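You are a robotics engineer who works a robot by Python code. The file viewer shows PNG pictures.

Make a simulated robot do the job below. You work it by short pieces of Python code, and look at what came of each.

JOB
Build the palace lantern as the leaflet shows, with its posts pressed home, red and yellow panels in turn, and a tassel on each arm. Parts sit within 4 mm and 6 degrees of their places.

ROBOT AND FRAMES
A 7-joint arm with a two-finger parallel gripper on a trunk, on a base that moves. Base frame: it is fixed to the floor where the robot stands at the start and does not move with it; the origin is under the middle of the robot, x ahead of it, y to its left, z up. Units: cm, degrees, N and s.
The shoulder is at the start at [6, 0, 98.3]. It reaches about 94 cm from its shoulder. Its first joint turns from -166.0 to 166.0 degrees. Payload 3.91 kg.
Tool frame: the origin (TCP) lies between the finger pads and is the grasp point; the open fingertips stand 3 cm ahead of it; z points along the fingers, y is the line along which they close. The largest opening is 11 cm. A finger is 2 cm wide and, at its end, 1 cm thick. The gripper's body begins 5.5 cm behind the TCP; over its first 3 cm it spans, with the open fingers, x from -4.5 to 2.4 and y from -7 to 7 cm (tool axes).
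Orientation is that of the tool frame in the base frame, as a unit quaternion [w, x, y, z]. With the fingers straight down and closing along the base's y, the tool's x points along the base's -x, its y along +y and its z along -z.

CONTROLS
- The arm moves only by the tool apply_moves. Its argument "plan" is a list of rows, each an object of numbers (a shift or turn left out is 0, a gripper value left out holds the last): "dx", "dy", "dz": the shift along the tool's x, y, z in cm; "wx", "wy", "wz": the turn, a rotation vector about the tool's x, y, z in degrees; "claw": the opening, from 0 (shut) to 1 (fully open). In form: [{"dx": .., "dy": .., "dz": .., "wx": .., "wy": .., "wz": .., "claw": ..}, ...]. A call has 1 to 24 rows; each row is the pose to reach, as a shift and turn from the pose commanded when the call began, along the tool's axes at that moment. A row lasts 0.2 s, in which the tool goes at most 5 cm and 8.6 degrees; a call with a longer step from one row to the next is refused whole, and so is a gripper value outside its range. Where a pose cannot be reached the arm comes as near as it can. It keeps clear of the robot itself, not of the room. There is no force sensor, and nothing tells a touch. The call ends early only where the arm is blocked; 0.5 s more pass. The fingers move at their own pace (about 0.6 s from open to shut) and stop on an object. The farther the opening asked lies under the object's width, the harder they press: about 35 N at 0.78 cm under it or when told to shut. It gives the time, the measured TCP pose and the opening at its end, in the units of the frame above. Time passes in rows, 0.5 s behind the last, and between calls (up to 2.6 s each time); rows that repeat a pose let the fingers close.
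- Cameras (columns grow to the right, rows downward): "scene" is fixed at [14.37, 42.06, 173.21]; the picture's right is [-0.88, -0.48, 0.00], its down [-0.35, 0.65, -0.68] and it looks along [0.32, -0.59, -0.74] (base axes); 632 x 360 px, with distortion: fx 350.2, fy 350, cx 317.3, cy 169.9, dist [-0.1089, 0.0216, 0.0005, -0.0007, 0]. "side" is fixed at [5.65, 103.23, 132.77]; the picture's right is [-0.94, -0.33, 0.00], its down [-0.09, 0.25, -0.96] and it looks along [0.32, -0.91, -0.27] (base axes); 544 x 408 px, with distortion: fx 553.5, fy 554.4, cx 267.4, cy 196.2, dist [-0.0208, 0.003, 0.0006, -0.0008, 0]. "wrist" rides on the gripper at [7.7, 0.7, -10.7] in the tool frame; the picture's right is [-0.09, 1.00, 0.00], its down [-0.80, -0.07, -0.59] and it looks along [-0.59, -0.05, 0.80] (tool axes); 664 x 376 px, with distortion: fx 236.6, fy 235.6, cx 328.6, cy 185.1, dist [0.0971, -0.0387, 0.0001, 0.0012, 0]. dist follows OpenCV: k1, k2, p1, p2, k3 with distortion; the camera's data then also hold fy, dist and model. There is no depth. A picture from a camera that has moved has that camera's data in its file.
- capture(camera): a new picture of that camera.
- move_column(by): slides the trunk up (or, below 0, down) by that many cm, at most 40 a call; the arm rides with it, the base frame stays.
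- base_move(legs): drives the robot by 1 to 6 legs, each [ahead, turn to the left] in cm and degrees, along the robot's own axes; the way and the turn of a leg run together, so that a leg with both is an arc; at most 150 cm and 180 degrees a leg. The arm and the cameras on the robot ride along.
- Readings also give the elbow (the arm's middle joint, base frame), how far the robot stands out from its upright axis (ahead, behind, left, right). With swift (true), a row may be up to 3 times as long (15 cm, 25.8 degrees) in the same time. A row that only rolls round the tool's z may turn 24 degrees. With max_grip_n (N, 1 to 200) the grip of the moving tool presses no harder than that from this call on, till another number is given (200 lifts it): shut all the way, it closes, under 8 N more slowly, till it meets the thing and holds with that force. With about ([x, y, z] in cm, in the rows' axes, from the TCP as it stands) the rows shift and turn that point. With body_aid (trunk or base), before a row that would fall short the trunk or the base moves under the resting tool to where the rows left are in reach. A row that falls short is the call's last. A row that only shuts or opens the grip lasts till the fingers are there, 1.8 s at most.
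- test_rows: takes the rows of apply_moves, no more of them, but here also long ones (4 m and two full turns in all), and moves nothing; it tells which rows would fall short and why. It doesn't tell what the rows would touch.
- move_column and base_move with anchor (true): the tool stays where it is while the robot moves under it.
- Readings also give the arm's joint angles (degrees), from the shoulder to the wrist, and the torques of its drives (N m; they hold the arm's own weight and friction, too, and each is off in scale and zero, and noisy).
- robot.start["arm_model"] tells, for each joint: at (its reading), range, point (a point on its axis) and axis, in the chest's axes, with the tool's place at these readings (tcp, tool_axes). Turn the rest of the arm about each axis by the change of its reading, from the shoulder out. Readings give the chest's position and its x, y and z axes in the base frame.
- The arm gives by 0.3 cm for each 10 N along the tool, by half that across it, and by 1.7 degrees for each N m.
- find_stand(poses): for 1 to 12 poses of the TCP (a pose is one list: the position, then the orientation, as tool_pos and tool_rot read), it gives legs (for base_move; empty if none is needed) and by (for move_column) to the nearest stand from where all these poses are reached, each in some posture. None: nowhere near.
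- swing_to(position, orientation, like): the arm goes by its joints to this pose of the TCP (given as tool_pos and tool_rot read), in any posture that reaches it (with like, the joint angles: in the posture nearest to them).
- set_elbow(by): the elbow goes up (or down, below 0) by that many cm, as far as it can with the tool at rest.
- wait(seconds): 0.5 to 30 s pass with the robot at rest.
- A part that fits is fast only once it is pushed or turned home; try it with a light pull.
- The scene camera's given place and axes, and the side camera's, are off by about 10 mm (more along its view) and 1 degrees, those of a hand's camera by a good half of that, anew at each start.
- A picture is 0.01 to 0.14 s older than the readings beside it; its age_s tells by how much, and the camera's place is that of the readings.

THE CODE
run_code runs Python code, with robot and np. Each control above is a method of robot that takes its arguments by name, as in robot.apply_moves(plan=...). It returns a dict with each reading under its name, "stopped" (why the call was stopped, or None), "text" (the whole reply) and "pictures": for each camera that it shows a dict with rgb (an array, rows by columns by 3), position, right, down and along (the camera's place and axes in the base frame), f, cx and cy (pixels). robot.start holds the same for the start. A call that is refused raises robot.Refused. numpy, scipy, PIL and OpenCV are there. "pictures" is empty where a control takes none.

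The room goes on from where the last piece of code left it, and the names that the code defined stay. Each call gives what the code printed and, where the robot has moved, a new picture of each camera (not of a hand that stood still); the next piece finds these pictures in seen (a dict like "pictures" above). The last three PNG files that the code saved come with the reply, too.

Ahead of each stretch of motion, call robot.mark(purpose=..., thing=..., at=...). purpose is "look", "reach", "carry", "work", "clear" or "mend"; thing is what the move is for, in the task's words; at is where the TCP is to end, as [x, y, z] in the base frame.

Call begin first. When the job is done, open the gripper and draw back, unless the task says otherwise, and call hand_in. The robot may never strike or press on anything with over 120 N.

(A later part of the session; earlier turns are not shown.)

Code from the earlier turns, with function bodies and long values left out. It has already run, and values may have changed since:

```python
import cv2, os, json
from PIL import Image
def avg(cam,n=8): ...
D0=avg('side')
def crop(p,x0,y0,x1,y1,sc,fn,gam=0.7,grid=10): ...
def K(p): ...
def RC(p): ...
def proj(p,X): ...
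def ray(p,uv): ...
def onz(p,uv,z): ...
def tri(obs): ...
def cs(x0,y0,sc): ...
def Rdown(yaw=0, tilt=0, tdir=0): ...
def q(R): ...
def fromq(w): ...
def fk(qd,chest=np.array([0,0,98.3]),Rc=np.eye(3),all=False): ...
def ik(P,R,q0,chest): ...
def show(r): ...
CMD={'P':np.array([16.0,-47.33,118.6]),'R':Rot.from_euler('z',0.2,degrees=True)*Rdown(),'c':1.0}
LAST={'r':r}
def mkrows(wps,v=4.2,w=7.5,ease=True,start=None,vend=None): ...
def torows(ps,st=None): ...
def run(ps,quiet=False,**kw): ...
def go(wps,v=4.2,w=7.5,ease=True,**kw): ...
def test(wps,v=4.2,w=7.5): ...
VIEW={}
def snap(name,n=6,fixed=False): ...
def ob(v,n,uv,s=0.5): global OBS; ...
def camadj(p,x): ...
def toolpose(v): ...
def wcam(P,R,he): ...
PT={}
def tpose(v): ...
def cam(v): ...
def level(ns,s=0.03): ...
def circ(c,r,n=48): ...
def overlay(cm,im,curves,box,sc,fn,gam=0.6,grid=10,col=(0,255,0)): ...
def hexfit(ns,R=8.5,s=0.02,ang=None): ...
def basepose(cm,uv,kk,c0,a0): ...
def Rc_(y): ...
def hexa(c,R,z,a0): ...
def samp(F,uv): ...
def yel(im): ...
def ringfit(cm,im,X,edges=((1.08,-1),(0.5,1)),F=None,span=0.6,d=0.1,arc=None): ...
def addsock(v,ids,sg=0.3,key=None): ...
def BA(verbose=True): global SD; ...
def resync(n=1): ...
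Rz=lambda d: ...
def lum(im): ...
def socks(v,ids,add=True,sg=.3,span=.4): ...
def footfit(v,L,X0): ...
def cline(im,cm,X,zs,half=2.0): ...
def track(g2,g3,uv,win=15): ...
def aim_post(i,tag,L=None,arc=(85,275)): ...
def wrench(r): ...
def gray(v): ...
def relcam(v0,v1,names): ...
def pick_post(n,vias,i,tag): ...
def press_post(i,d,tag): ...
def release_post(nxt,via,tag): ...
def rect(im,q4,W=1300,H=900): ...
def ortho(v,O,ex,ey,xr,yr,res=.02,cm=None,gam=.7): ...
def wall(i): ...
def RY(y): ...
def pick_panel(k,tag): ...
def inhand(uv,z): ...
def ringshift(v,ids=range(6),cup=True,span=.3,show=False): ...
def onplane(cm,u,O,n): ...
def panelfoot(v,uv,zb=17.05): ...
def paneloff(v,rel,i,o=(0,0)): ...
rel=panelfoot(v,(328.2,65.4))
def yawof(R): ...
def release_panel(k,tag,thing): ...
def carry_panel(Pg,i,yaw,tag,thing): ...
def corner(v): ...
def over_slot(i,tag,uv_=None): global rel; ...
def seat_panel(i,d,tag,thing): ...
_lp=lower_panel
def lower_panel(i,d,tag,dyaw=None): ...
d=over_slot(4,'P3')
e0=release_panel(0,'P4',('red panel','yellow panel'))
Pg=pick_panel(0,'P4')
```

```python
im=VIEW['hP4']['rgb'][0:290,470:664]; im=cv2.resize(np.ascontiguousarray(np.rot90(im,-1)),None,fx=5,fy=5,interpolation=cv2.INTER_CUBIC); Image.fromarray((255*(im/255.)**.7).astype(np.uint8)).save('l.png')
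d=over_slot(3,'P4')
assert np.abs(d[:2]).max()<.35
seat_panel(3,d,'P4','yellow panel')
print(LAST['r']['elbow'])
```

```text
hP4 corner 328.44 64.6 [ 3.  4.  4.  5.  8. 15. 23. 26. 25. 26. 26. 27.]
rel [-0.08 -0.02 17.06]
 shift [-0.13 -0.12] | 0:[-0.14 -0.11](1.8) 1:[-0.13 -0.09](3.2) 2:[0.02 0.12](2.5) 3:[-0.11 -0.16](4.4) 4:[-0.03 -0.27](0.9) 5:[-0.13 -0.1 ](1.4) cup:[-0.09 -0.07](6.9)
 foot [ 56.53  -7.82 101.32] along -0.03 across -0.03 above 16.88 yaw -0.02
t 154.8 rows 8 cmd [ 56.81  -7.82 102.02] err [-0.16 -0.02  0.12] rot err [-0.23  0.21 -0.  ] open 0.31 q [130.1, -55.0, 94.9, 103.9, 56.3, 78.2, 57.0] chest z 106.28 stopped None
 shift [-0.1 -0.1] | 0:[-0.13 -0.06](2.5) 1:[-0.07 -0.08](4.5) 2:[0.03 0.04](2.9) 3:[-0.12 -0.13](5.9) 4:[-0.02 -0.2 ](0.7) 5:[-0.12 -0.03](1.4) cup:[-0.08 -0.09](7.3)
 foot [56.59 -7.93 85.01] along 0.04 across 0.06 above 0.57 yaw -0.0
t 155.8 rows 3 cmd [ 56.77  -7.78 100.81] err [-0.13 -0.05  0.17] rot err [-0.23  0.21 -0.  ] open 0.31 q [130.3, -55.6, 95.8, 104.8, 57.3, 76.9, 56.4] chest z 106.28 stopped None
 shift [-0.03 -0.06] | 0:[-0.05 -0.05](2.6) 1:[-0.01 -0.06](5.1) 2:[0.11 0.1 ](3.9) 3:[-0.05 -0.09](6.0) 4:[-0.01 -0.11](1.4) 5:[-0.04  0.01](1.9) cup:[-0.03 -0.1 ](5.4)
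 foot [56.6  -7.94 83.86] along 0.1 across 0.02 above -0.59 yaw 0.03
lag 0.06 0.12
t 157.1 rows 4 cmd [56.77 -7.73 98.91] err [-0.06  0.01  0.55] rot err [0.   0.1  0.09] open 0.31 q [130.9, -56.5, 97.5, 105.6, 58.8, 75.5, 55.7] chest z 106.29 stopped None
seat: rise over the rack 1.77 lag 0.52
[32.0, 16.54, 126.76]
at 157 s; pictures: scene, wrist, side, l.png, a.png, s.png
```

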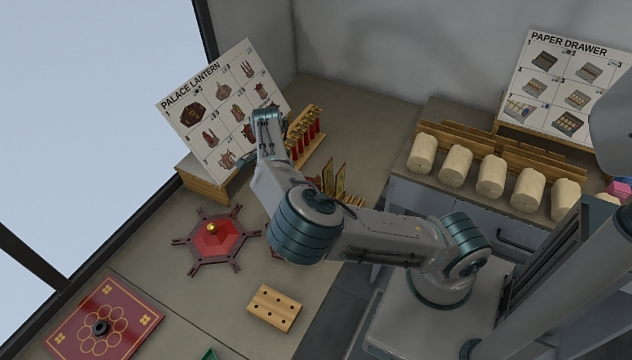

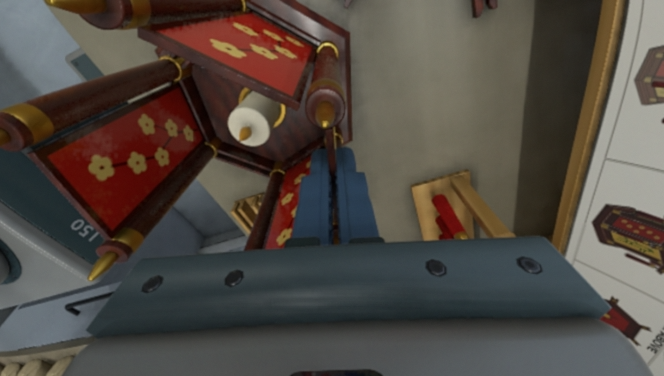

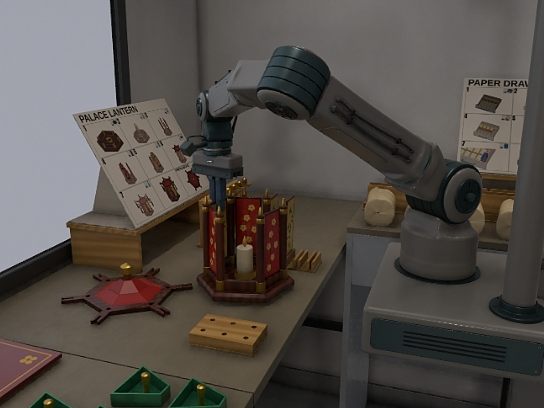

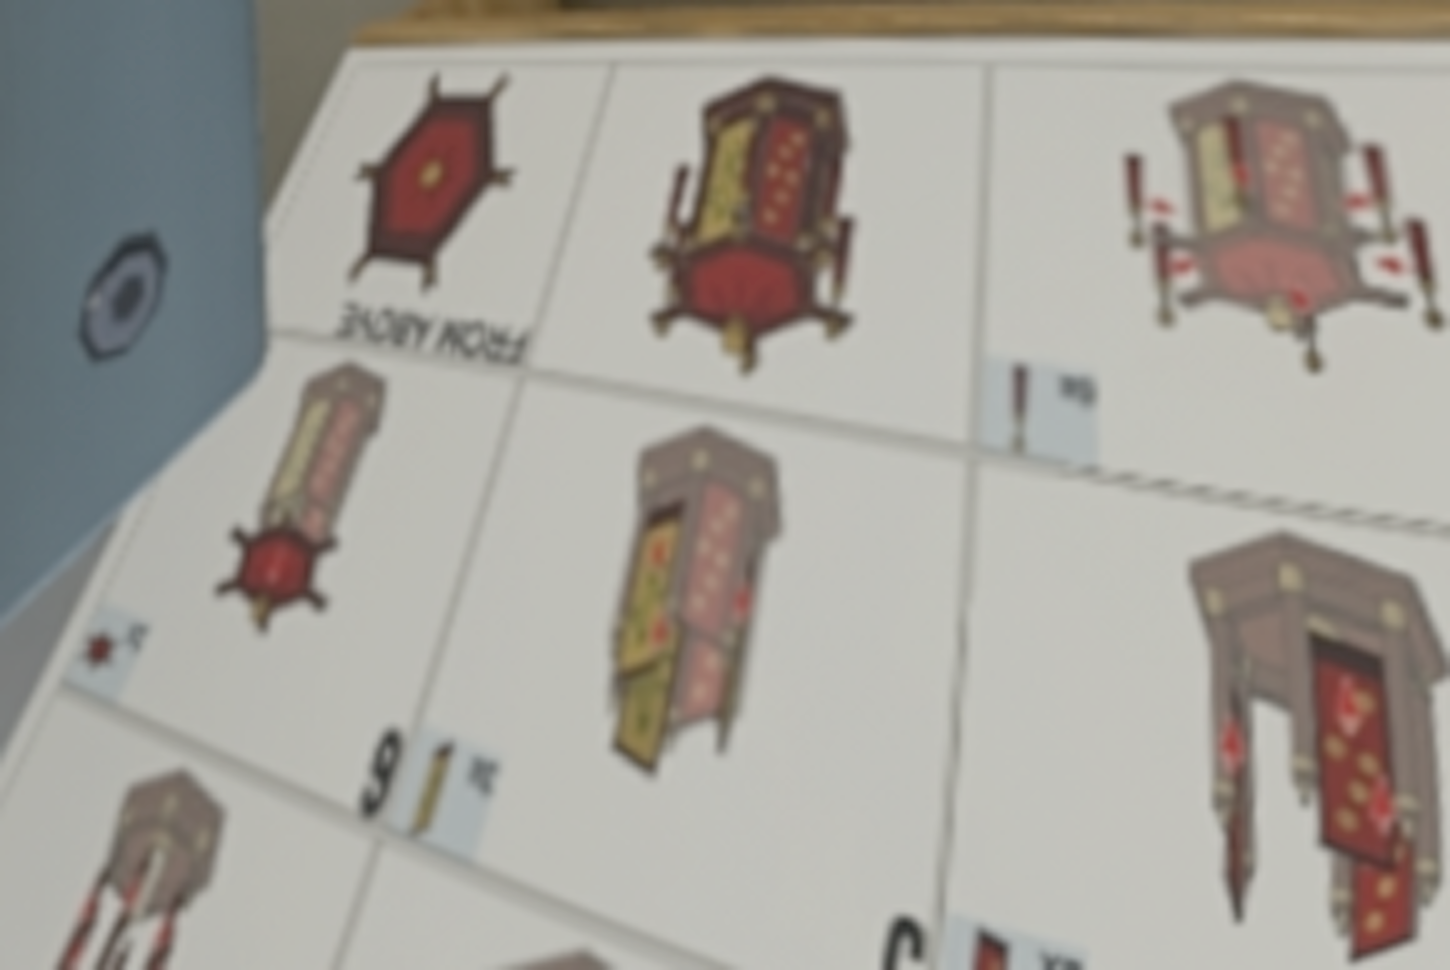

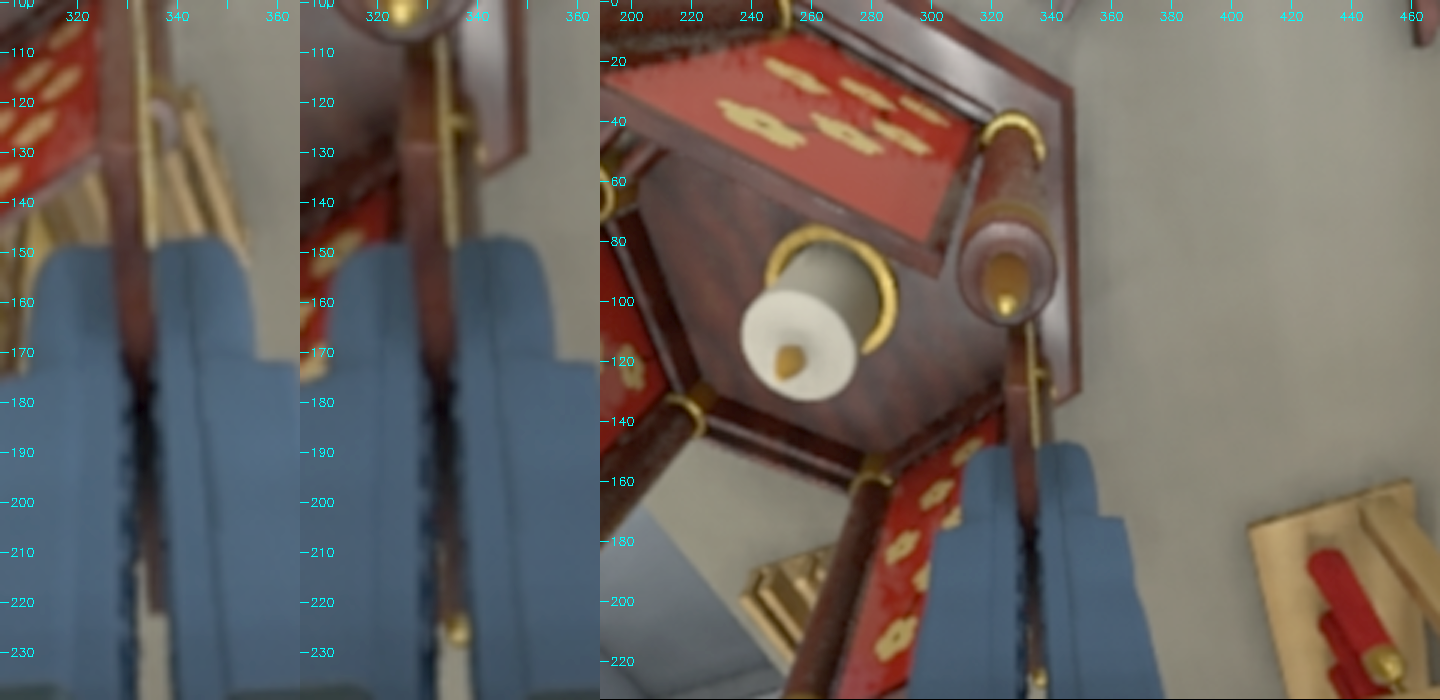

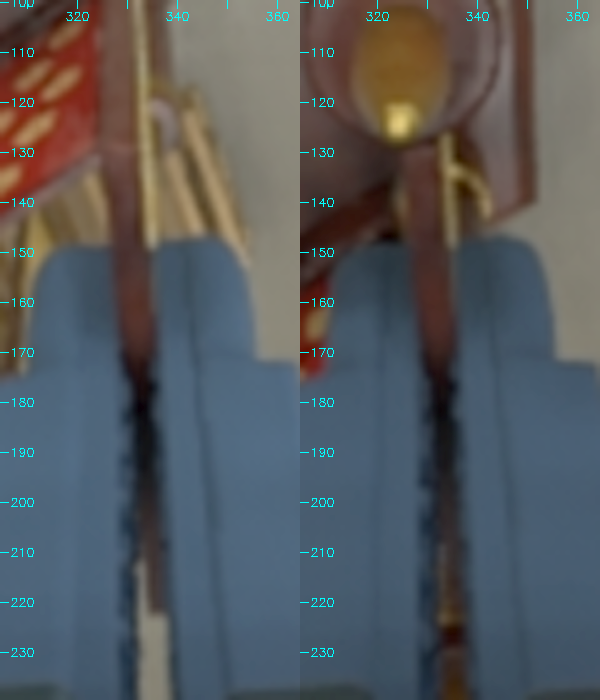

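```python
e0=release_panel(2,'P5',('yellow panel','yellow panel')); print(LAST['r']['elbow']); assert abs(e0)<.4
Pg=pick_panel(2,'P5'); print(LAST['r']['elbow'])
carry_panel(Pg,5,-45.7,'P5','yellow panel'); corner('hP5'); print(LAST['r']['elbow'])
```

```text
t 159.5 rows 10 cmd [ 48.18 -21.92 102.2 ] err [-0.03 -0.04  0.17] rot err [-0.09  0.05 -0.06] open 2.29 q [143.2, -44.9, 95.5, 114.1, 48.7, 69.7, 23.2] chest z 106.29 stopped None
top edge seen off by -0.04
[32.28, 7.68, 133.09]
t 161.4 rows 8 cmd [ 47.93 -21.85  97.45] err [-0.   -0.08  0.11] rot err [-0.01  0.13 -0.14] open 0.27 q [145.9, -48.3, 100.4, 117.5, 54.2, 65.0, 19.4] chest z 106.31 stopped None
grip [ 47.9  -21.89  97.58] panel [ 48.41 -21.84  96.96]
[34.59, 7.85, 131.0]
t 164.3 rows 12 cmd [ 44.36 -10.95 118.3 ] err [-0.11  0.14  0.16] rot err [-0.06  0.22  0.01] open 0.27 q [105.9, -30.5, 70.3, 108.7, 29.0, 83.6, 4.0] chest z 106.3 stopped None
tool [ 44.23 -10.84 118.44] [ 0.25  0.09 -0.06]
hP5 corner 328.84 65.2 [ 7.  7.  7.  8.  9. 15. 26. 35. 35. 31. 30. 30.]
[16.82, 11.0, 139.95]
at 164 s; pictures: scene, wrist, side, p.png, a.png
```

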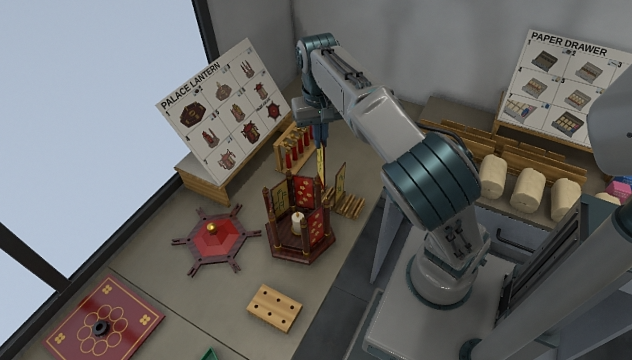

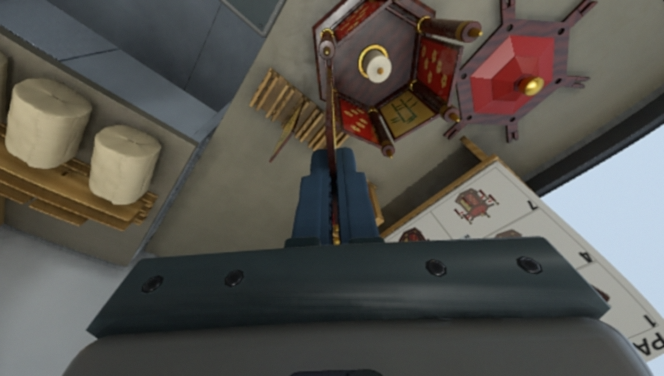

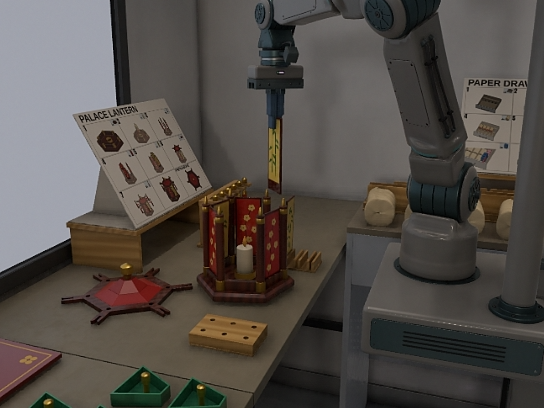

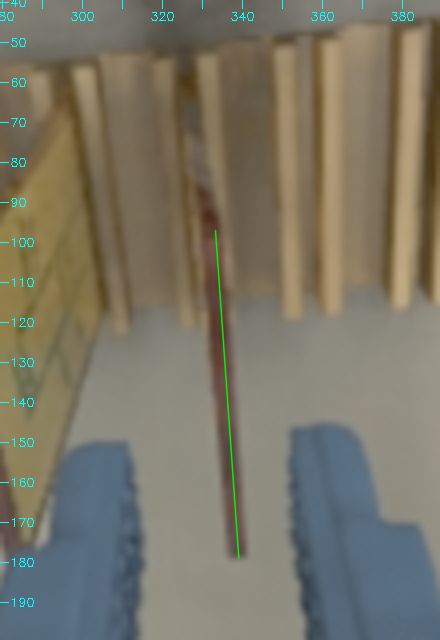

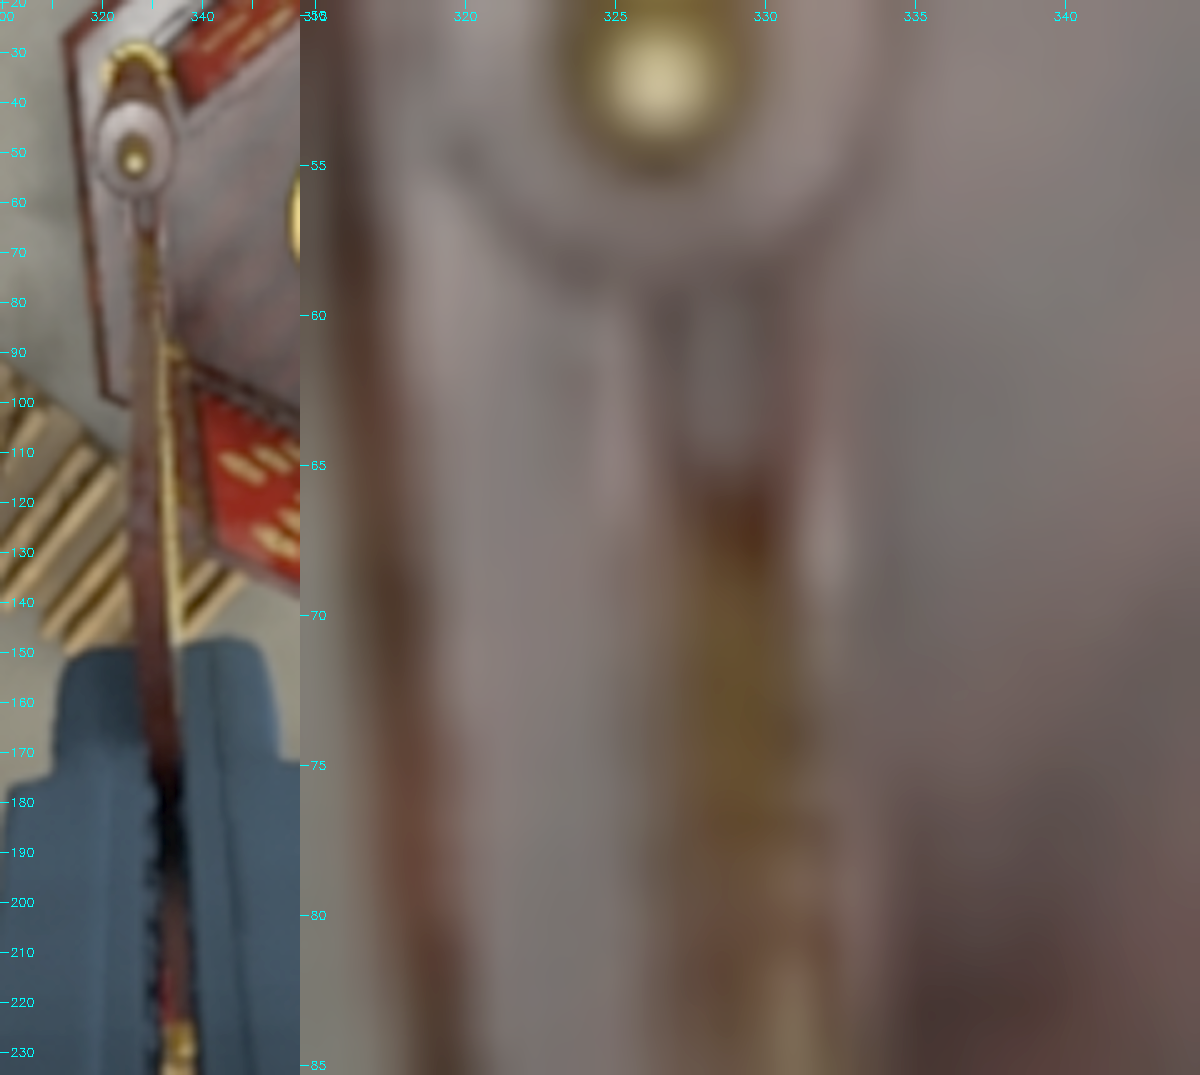

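```python
d=over_slot(5,'P5')
assert np.abs(d[:2]).max()<.35
seat_panel(5,d,'P5','yellow panel')
e0=release_panel(3,'P6',('yellow panel','yellow panel')); print(LAST['r']['elbow']); assert abs(e0)<.4
Pg=pick_panel(3,'P6')
carry_panel(Pg,1,14.35,'P6','yellow panel'); corner('hP6'); print(LAST['r']['elbow'])
```

```text
hP5 corner 328.84 65.2 [ 7.  7.  7.  8.  9. 15. 26. 35. 35. 31. 30. 30.]
rel [-0.12  0.01 16.98]
 shift [-0.06 -0.13] | 0:[-0.08 -0.15](3.6) 2:[-0.06 -0.11](3.6) 3:[-0.04 -0.08](1.7) 4:[-0.04 -0.16](1.5) 5:[ 0.17 -0.13](0.5) cup:[-0.11 -0.13](7.9)
 foot [ 44.3  -10.84 101.46] along 0.12 across -0.17 above 17.02 yaw -0.05
t 166.8 rows 9 cmd [ 44.41 -11.14 101.88] err [-0.07 -0.03 -0.  ] rot err [ 0.22 -0.02 -0.04] open 0.27 q [119.5, -33.8, 92.3, 126.4, 40.6, 59.5, -4.2] chest z 106.31 stopped None
 shift [0.04 0.01] | 0:[ 0.04 -0.01](5.7) 2:[0.04 0.03](5.0) 3:[0.06 0.02](2.2) 4:[0.05 0.03](1.1) 5:[0.13 0.02](0.9) cup:[-0.    0.04](8.4)
 foot [ 44.52 -11.05  84.88] along -0.2 across -0.04 above 0.44 yaw -0.12
t 167.8 rows 3 cmd [ 44.27 -11.04 100.79] err [-0.04 -0.03  0.1 ] rot err [ 0.22 -0.02 -0.04] open 0.27 q [120.2, -34.0, 93.7, 127.5, 41.7, 58.0, -4.9] chest z 106.31 stopped None
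 shift [ 0.01 -0.04] | 0:[ 0.03 -0.05](5.8) 2:[ 0.01 -0.04](4.9) 3:[-0.   -0.02](1.8) 4:[ 0.01 -0.02](1.8) 5:[ 0.09 -0.03](0.9) cup:[-0.05 -0.05](7.8)
 foot [ 44.35 -11.    83.91] along -0.03 across -0.01 above -0.54 yaw -0.15
lag -0.02 0.09
t 168.9 rows 4 cmd [ 44.26 -11.04  98.83] err [-0.11 -0.12  0.63] rot err [ 0.13 -0.23 -0.04] open 0.27 q [122.6, -34.6, 96.9, 128.6, 43.7, 55.8, -6.5] chest z 106.34 stopped None
seat: rise over the rack 1.8 lag 0.55
t 171.6 rows 11 cmd [ 44.25 -21.92 102.2 ] err [-0.2  -0.13  0.13] rot err [-0.09  0.21 -0.06] open 2.29 q [139.8, -42.0, 91.8, 120.9, 46.8, 66.6, 19.9] chest z 106.28 stopped None
top edge seen off by -0.12
[30.46, 8.29, 134.3]
t 174.5 rows 8 cmd [ 44.57 -21.82  97.45] err [ 0.   -0.09  0.17] rot err [-0.09  0.21 -0.06] open 0.29 q [143.8, -44.5, 98.9, 123.5, 52.2, 61.2, 16.9] chest z 106.28 stopped None
grip [ 44.49 -21.9   97.56] panel [ 43.99 -21.84  96.95]
t 179.0 rows 20 cmd [ 47.79   1.32 118.3 ] err [0.01 0.09 0.03] rot err [-0.25  0.05  0.  ] open 0.29 q [94.7, -20.9, 86.4, 102.7, 21.2, 79.4, -26.6] chest z 106.29 stopped None
tool [ 47.82   1.4  118.31] [-0.01  0.03 -0.05]
hP6 corner 328.52 65.4 [13. 14. 15. 14. 15. 19. 30. 40. 39. 34. 31. 31.]
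[13.3, 7.3, 141.65]
at 179 s; pictures: scene, wrist, side, s.png, p.png, a.png
```

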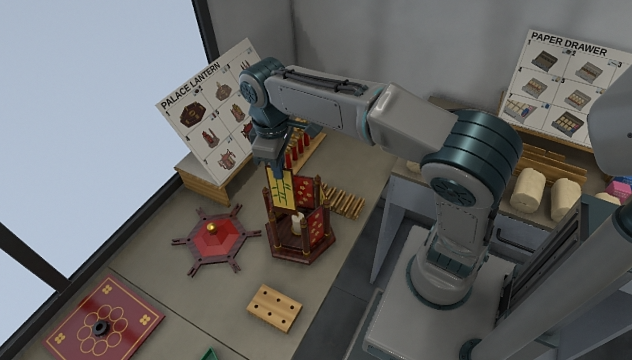

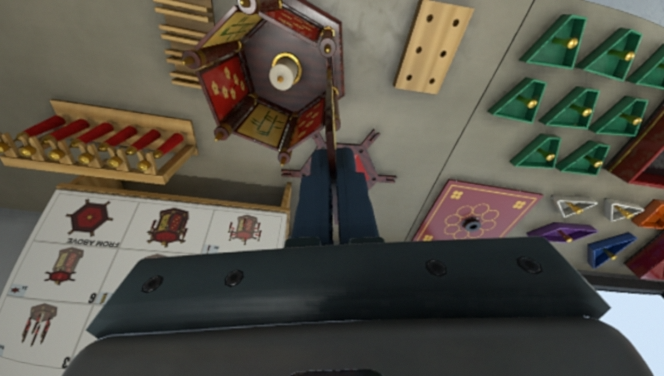

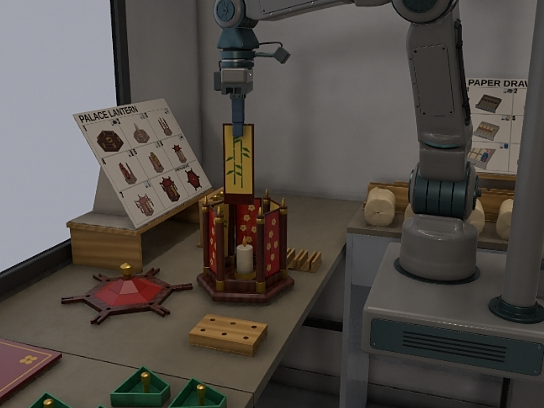

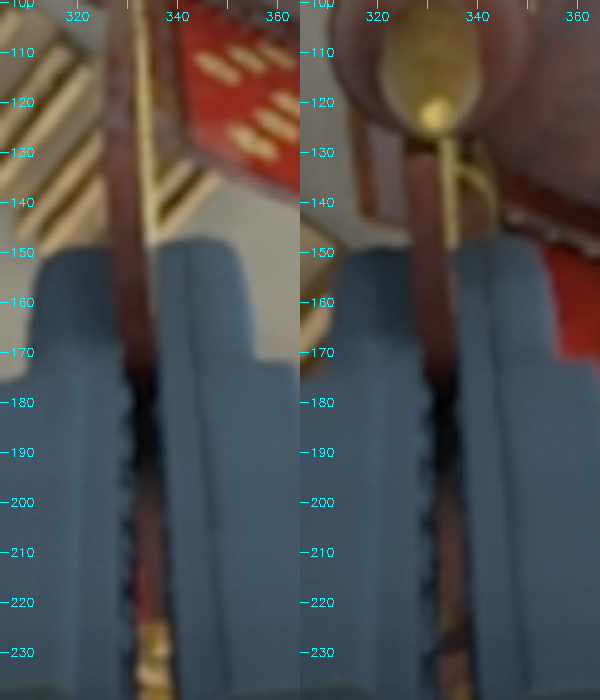

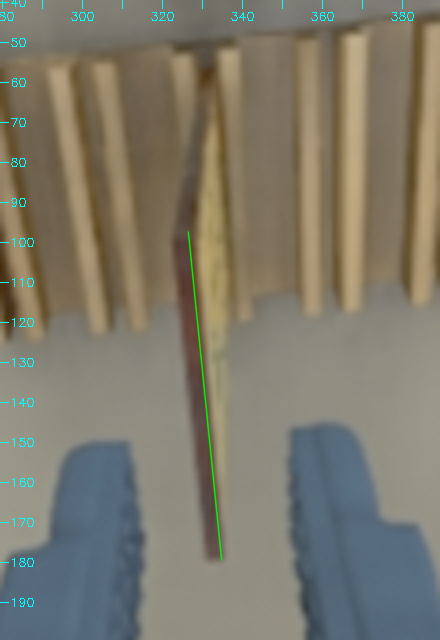

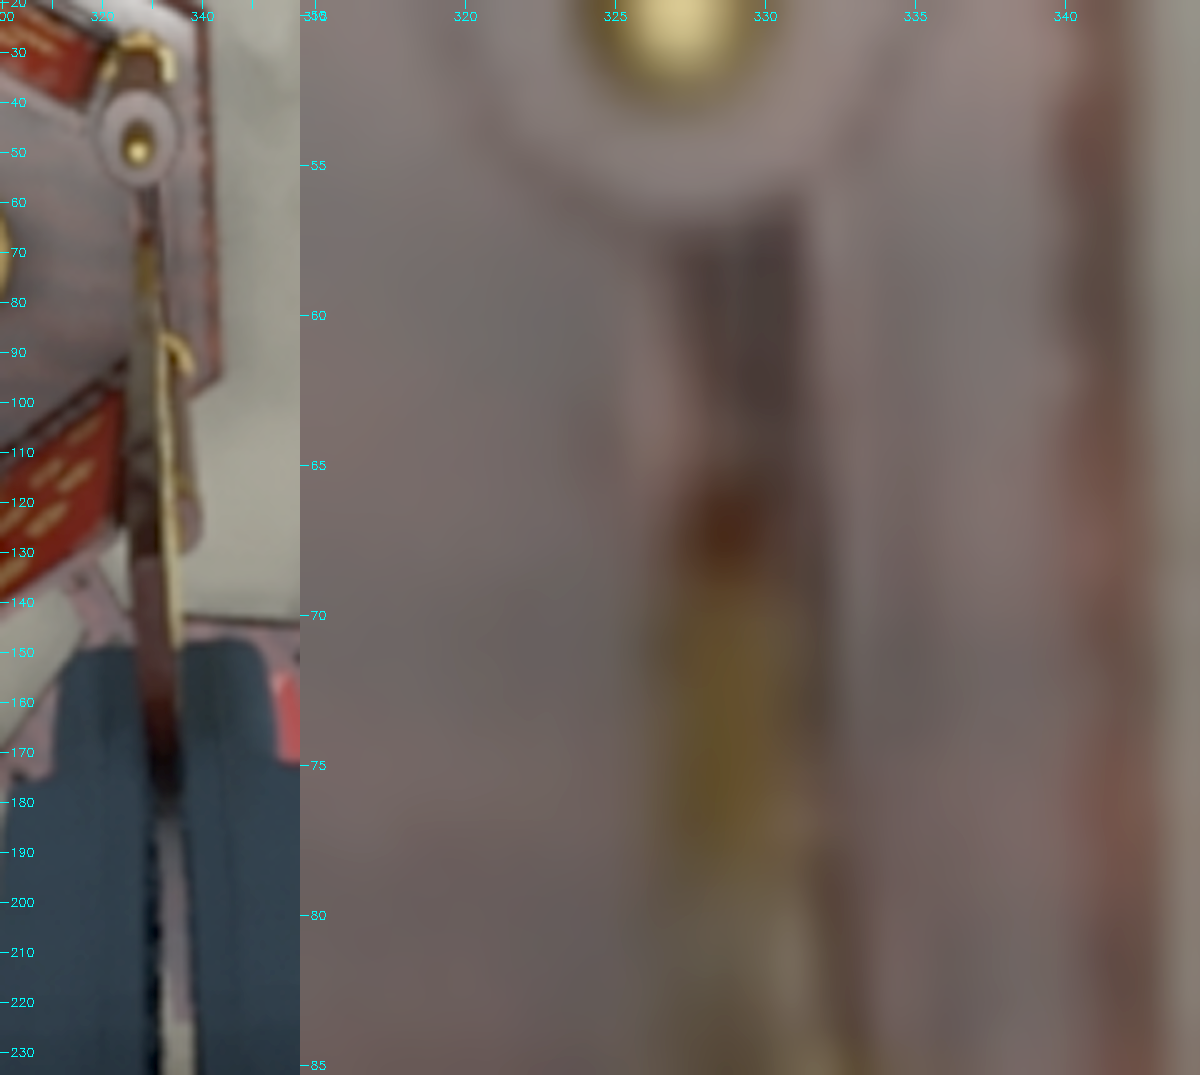

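```python
d=over_slot(1,'P6')
assert np.abs(d[:2]).max()<.35
seat_panel(1,d,'P6','yellow panel')
crop(VIEW['kP2'],355,0,595,205,5,'a.png'); crop(D0,110,255,145,290,20,'b.png',grid=5)
H=np.array([PT['hole%d'%i] for i in range(6)]); RCc=H.mean(0); print(RCc,np.linalg.norm(H-RCc,axis=1),np.degrees(np.arctan2(*(H-RCc)[:,1::-1].T)),PT['knob'])
```

```text
hP6 corner 328.52 65.4 [13. 14. 15. 14. 15. 19. 30. 40. 39. 34. 31. 31.]
rel [-0.13 -0.02 16.96]
 shift [0.13 0.01] | 0:[-0.18 -0.01](2.0) 1:[0.17 0.04](3.1) 2:[0.17 0.02](1.2) 3:[ 0.14 -0.06](0.6) 4:[0.14 0.  ](1.0) 5:[0.1  0.03](1.7) cup:[0.1  0.03](6.9)
 foot [ 47.94   1.41 101.34] along 0.12 across 0.06 above 16.89 yaw -0.03
t 181.7 rows 8 cmd [ 47.78   1.23 102.01] err [-0.03 -0.04  0.12] rot err [-0.28  0.28 -0.14] open 0.29 q [109.9, -28.6, 105.0, 120.2, 33.5, 56.8, -36.8] chest z 106.3 stopped None
 shift [ 0.03 -0.06] | 0:[-0.15 -0.05](3.5) 1:[ 0.05 -0.04](5.4) 2:[ 0.07 -0.  ](1.7) 3:[ 0.01 -0.15](1.0) 4:[ 0.07 -0.05](2.2) 5:[ 0.05 -0.03](2.1) cup:[-0.03 -0.05](7.2)
 foot [47.8   1.2  85.12] along 0.02 across -0.06 above 0.67 yaw -0.16
t 182.9 rows 4 cmd [ 47.75   1.28 100.68] err [-0.14  0.04  0.09] rot err [-0.28  0.28 -0.14] open 0.29 q [111.3, -29.5, 106.8, 121.2, 35.2, 55.1, -38.1] chest z 106.3 stopped None
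 shift [-0.05  0.05] | 0:[-0.3   0.04](3.4) 1:[-0.03  0.04](5.4) 2:[0.03 0.13](1.4) 3:[-0.09 -0.  ](0.7) 4:[-0.07  0.05](2.4) 5:[-0.01  0.09](1.9) cup:[-0.07  0.03](7.2)
 foot [47.67  1.33 83.73] along -0.03 across -0.04 above -0.72 yaw -0.16
lag 0.08 0.01
t 183.8 rows 4 cmd [47.76  1.3  98.81] err [-0.04  0.07  0.58] rot err [-0.15  0.18 -0.14] open 0.29 q [113.2, -30.7, 109.0, 122.0, 37.1, 53.5, -39.5] chest z 106.33 stopped None
seat: rise over the rack 1.8 lag 0.55
[71.48  7.47 80.99] [8.49 8.49 8.49 8.48 8.49 8.48] [ -24.63  -84.63 -144.67  155.35   95.36   35.39] [71.31  7.74 86.78]
at 184 s; pictures: scene, wrist, side, s.png, a.png, b.png
```

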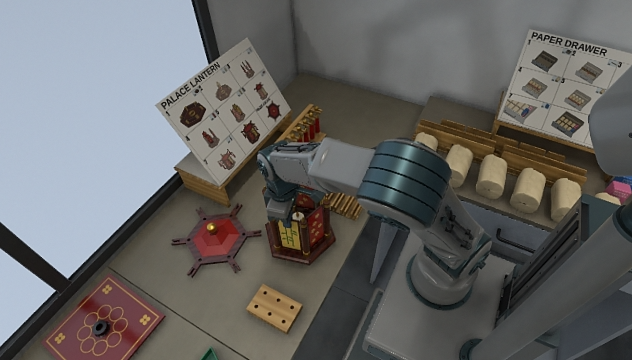

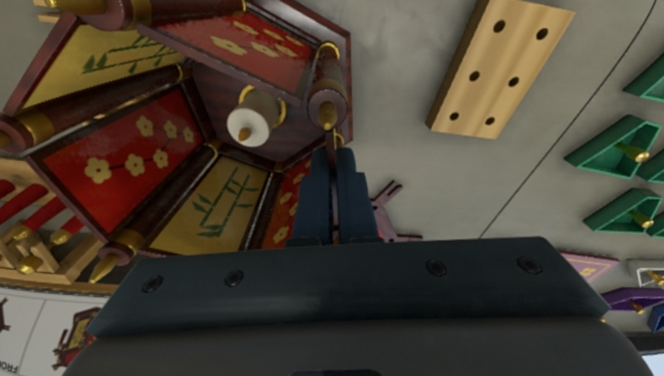

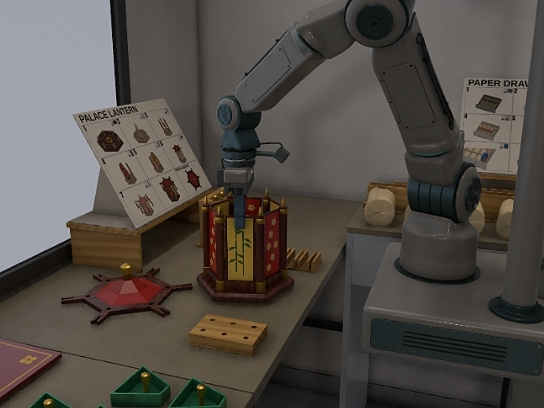

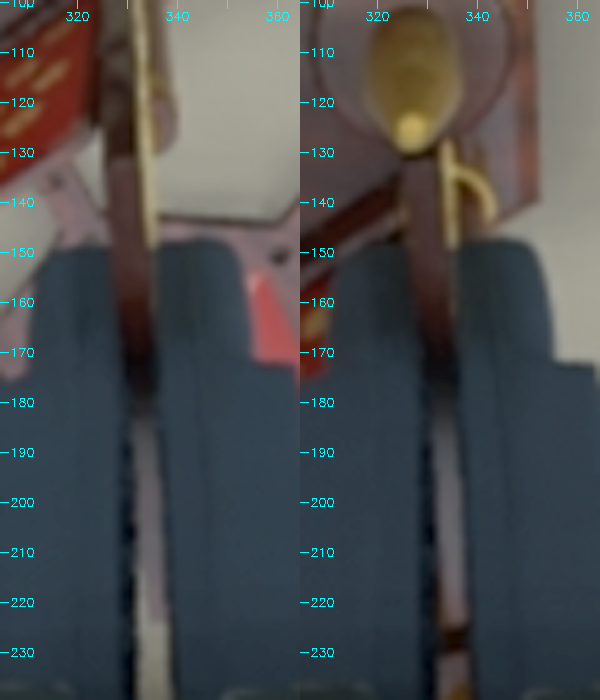

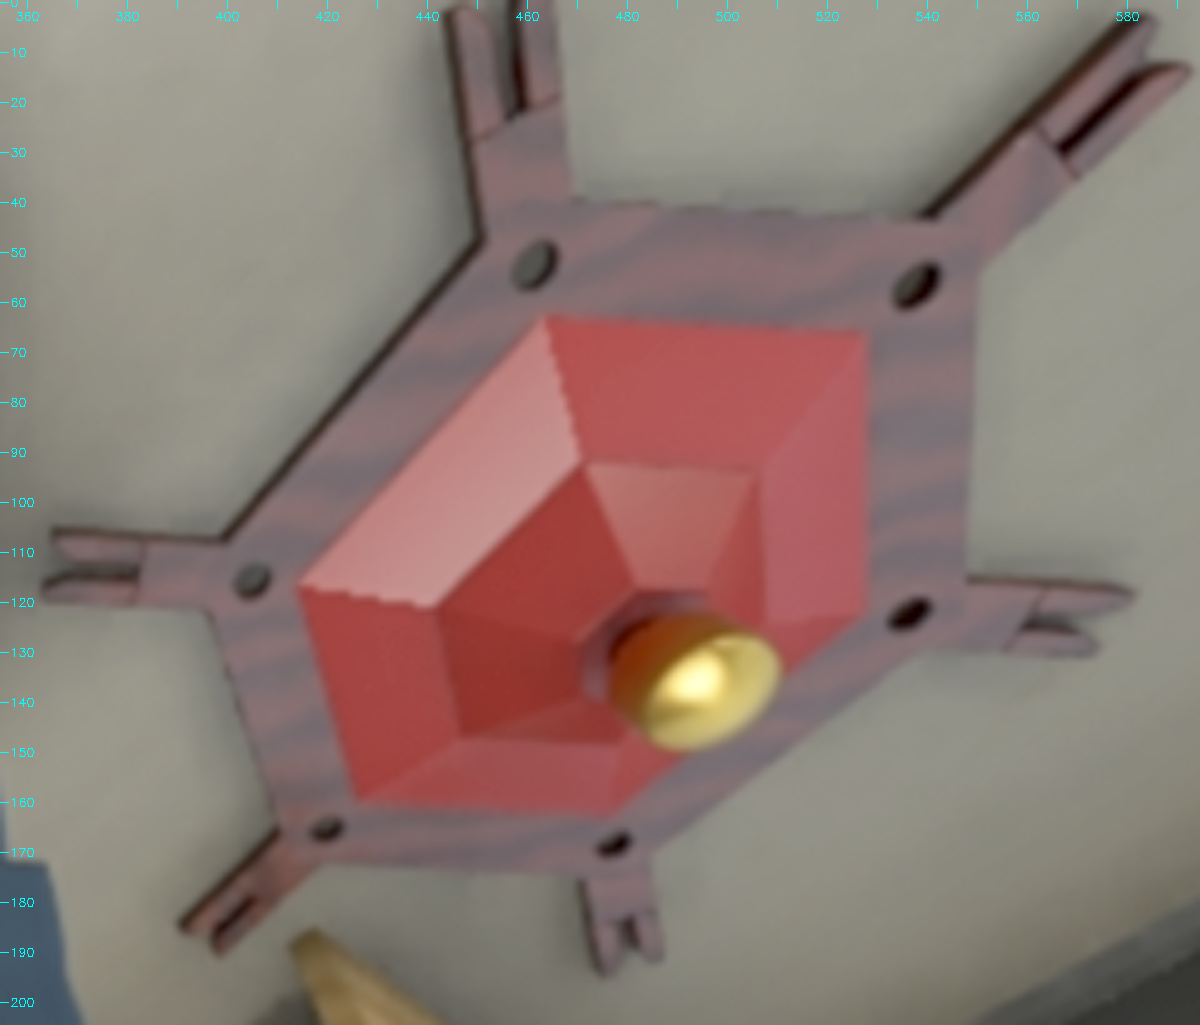

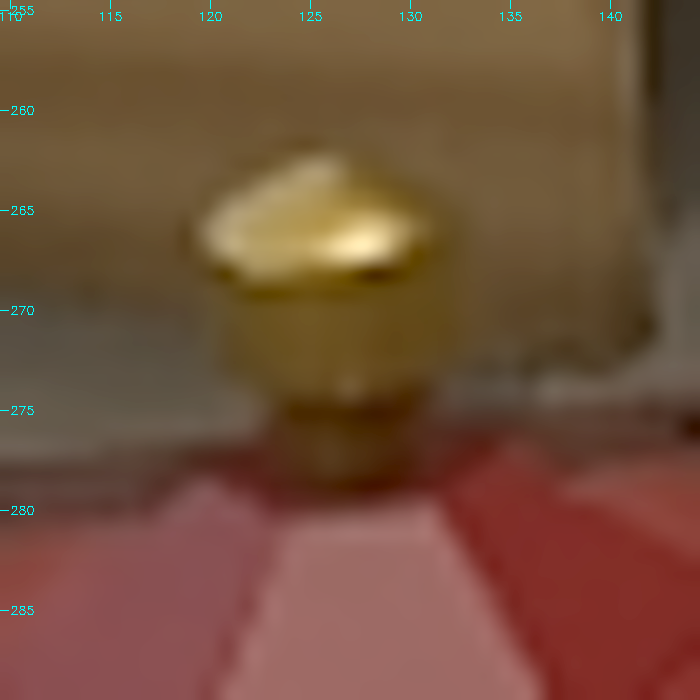

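```python
P=CMD['P']+[-.04,0,.45]; R=CMD['R']; robot.mark(purpose='clear',thing='yellow panel',at=[47.7,1.3,104.5])
ps=[(P,R,.6/11),(P+[0,0,.1],R,2.2/11)]; st=dict(P=ps[-1][0],R=R,c=2.2/11); RR=RY(14.4)
ps+=mkrows([(np.r_[P[:2],104.4],R,2.3,3.2),([57,4.2,105.8],RR,3.4),([67.5,6.8,101.5],RR,4.3),([71.52,7.45,93],RR,4.4)],start=st)
print(robot.test_rows(plan=torows(ps))['text']); robot.mark(purpose='reach',thing='roof',at=[71.5,7.5,87.7])
run(ps); p=snap('r1',fixed=True); print(tpose('r1')[0],LAST['r']['elbow'])
overlay(cam('r1'),p,[circ(h_,.47) for h_ in H]+[circ([RCc[0],RCc[1],86.8],1.35),(circ([RCc[0],RCc[1],85.4],1.35),(255,255,0))],(130,0,530,245),3,'a.png',grid=20)
crop(VIEW['r1_d'],185,180,305,310,7,'b.png');
```

```text
every row is in reach
t 187.1 rows 13 cmd [71.52  7.45 93.  ] err [-0.14  0.06  0.37] rot err [-0.28  0.28 -0.28] open 4.39 q [141.5, -63.3, 122.7, 68.2, 51.5, 73.8, -29.8] chest z 106.22 stopped None
[71.39  7.46 93.33] [37.72, 14.02, 121.38]
at 187 s; pictures: scene, wrist, side, a.png, b.png
```

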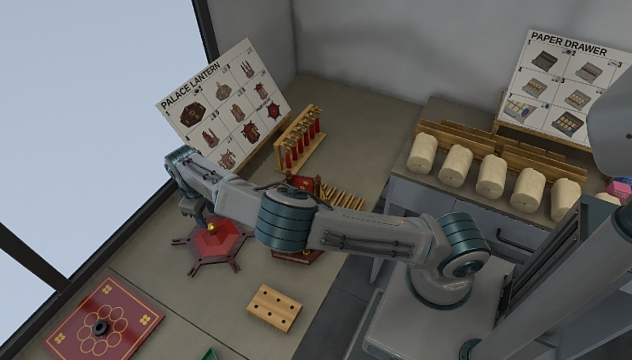

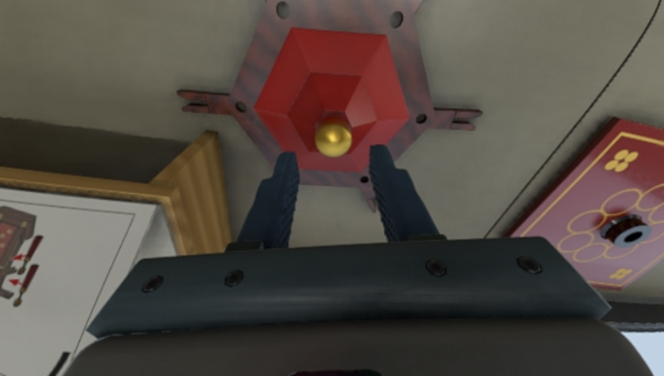

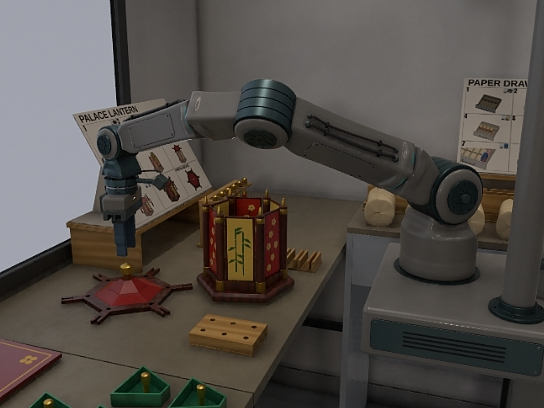

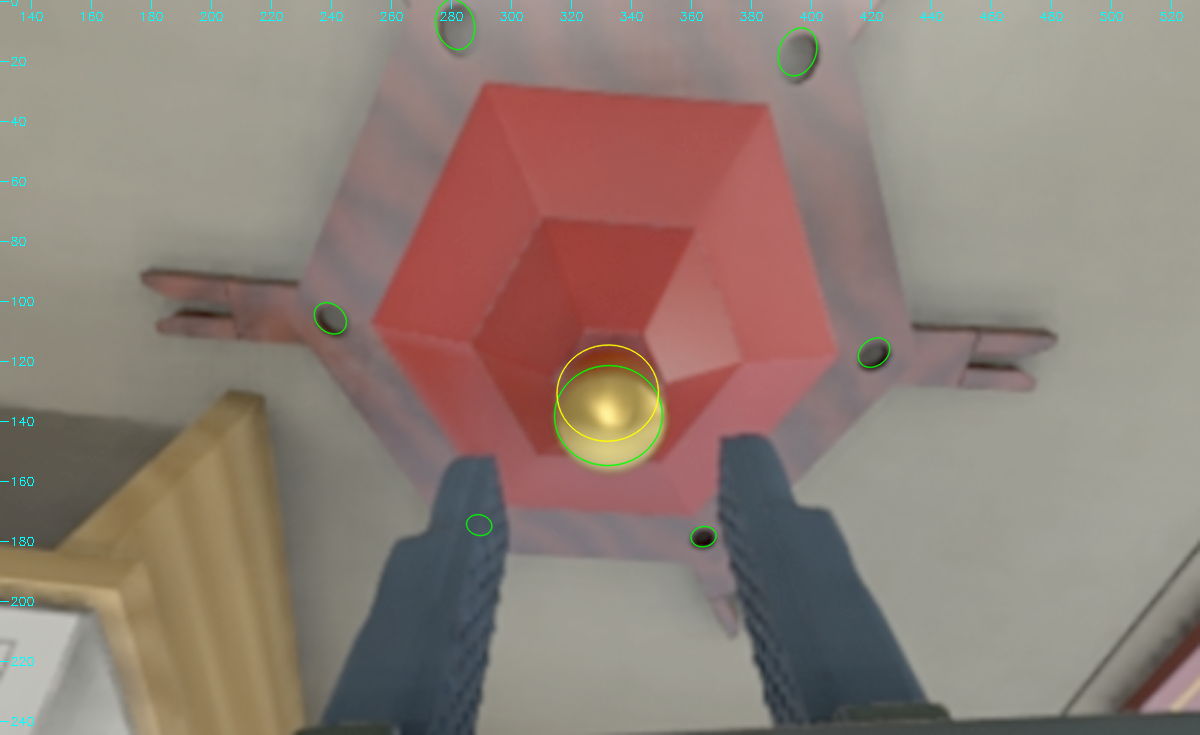

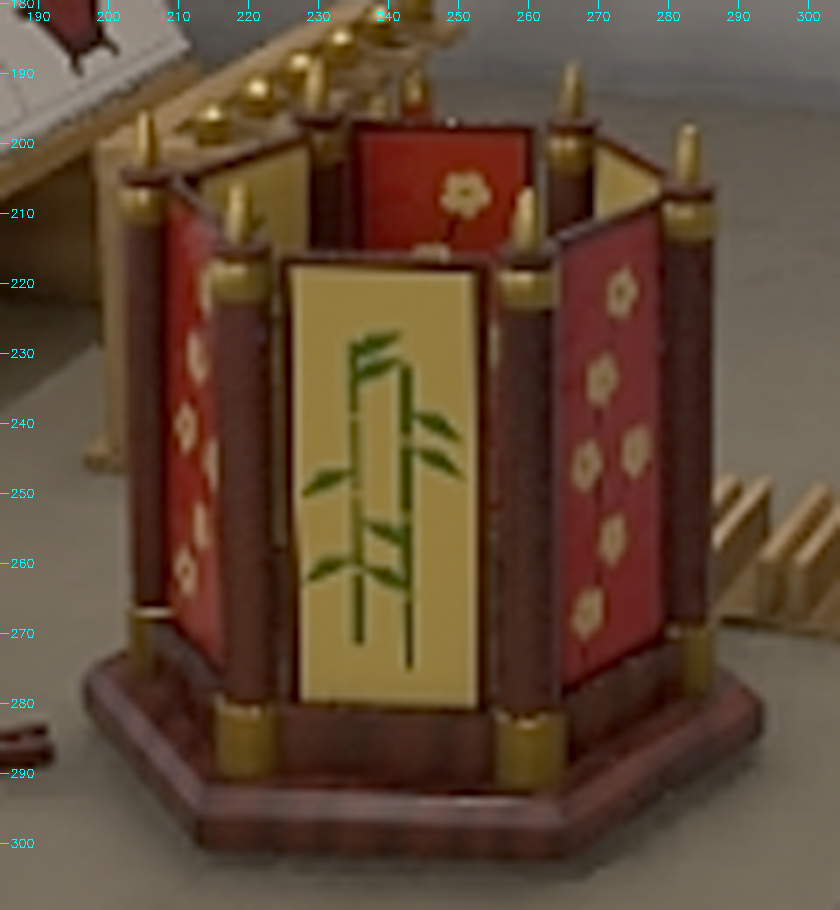

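```python
ims=[]
for v,k in (('r1',1),('r1',4),('kP2',2),('kP2',3),('v13',3)):
    e_=H[k]-RCc; e_[2]=0; e_/=np.linalg.norm(e_); ims.append(ortho(v,RCc,e_,np.cross([0,0,1],e_),(7,15),(-1.4,1.4),.0125))
Image.fromarray(np.vstack(ims)).save('b.png')
Pv,_=tpose('r1'); off=CMD['P']-Pv
Pg=np.r_[RCc[:2]+off[:2]*.7+[.05,0],87.45]
ps=mkrows([(Pg,RR,4.0)],v=2.2); ps+=[(Pg,RR,3.0/11),(Pg,RR,0),(Pg,RR,0)]
run(ps); snap('r2',n=3); print(tpose('r2')[0]); assert 2<LAST['r']['opening']<3.2
robot.mark(purpose='carry',thing='roof',at=[49.6,-5.8,106.7])
go([(Pg+[0,0,3],RR,0,1.4),(Pg+[-.5,.3,17],RR,0,4),([69,6.5,109.8],Rz(-2)*RR,0,3.5),([60,0.5,111],Rz(-11)*RR,0,3.5)]); snap('r3',fixed=True); print(tpose('r3')[0])
crop(VIEW['r3'],100,0,570,245,3,'a.png',grid=20);
```

```text
t 189.4 rows 7 cmd [71.62  7.46 87.45] err [-0.08  0.01  0.26] rot err [-0.11 -0.16 -0.16] open 2.7 q [142.0, -67.4, 124.8, 69.6, 54.6, 68.8, -31.5] chest z 106.22 stopped None
[71.54  7.47 87.68]
t 192.3 rows 12 cmd [ 60.    0.5 111. ] err [-0.14  0.07  0.43] rot err [-0.36  0.44  0.02] open 2.7 q [127.8, -40.9, 105.9, 88.2, 39.5, 81.3, -27.5] chest z 106.34 stopped None
[ 59.85   0.63 111.28]
at 192 s; pictures: scene, wrist, side, b.png, a.png
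```

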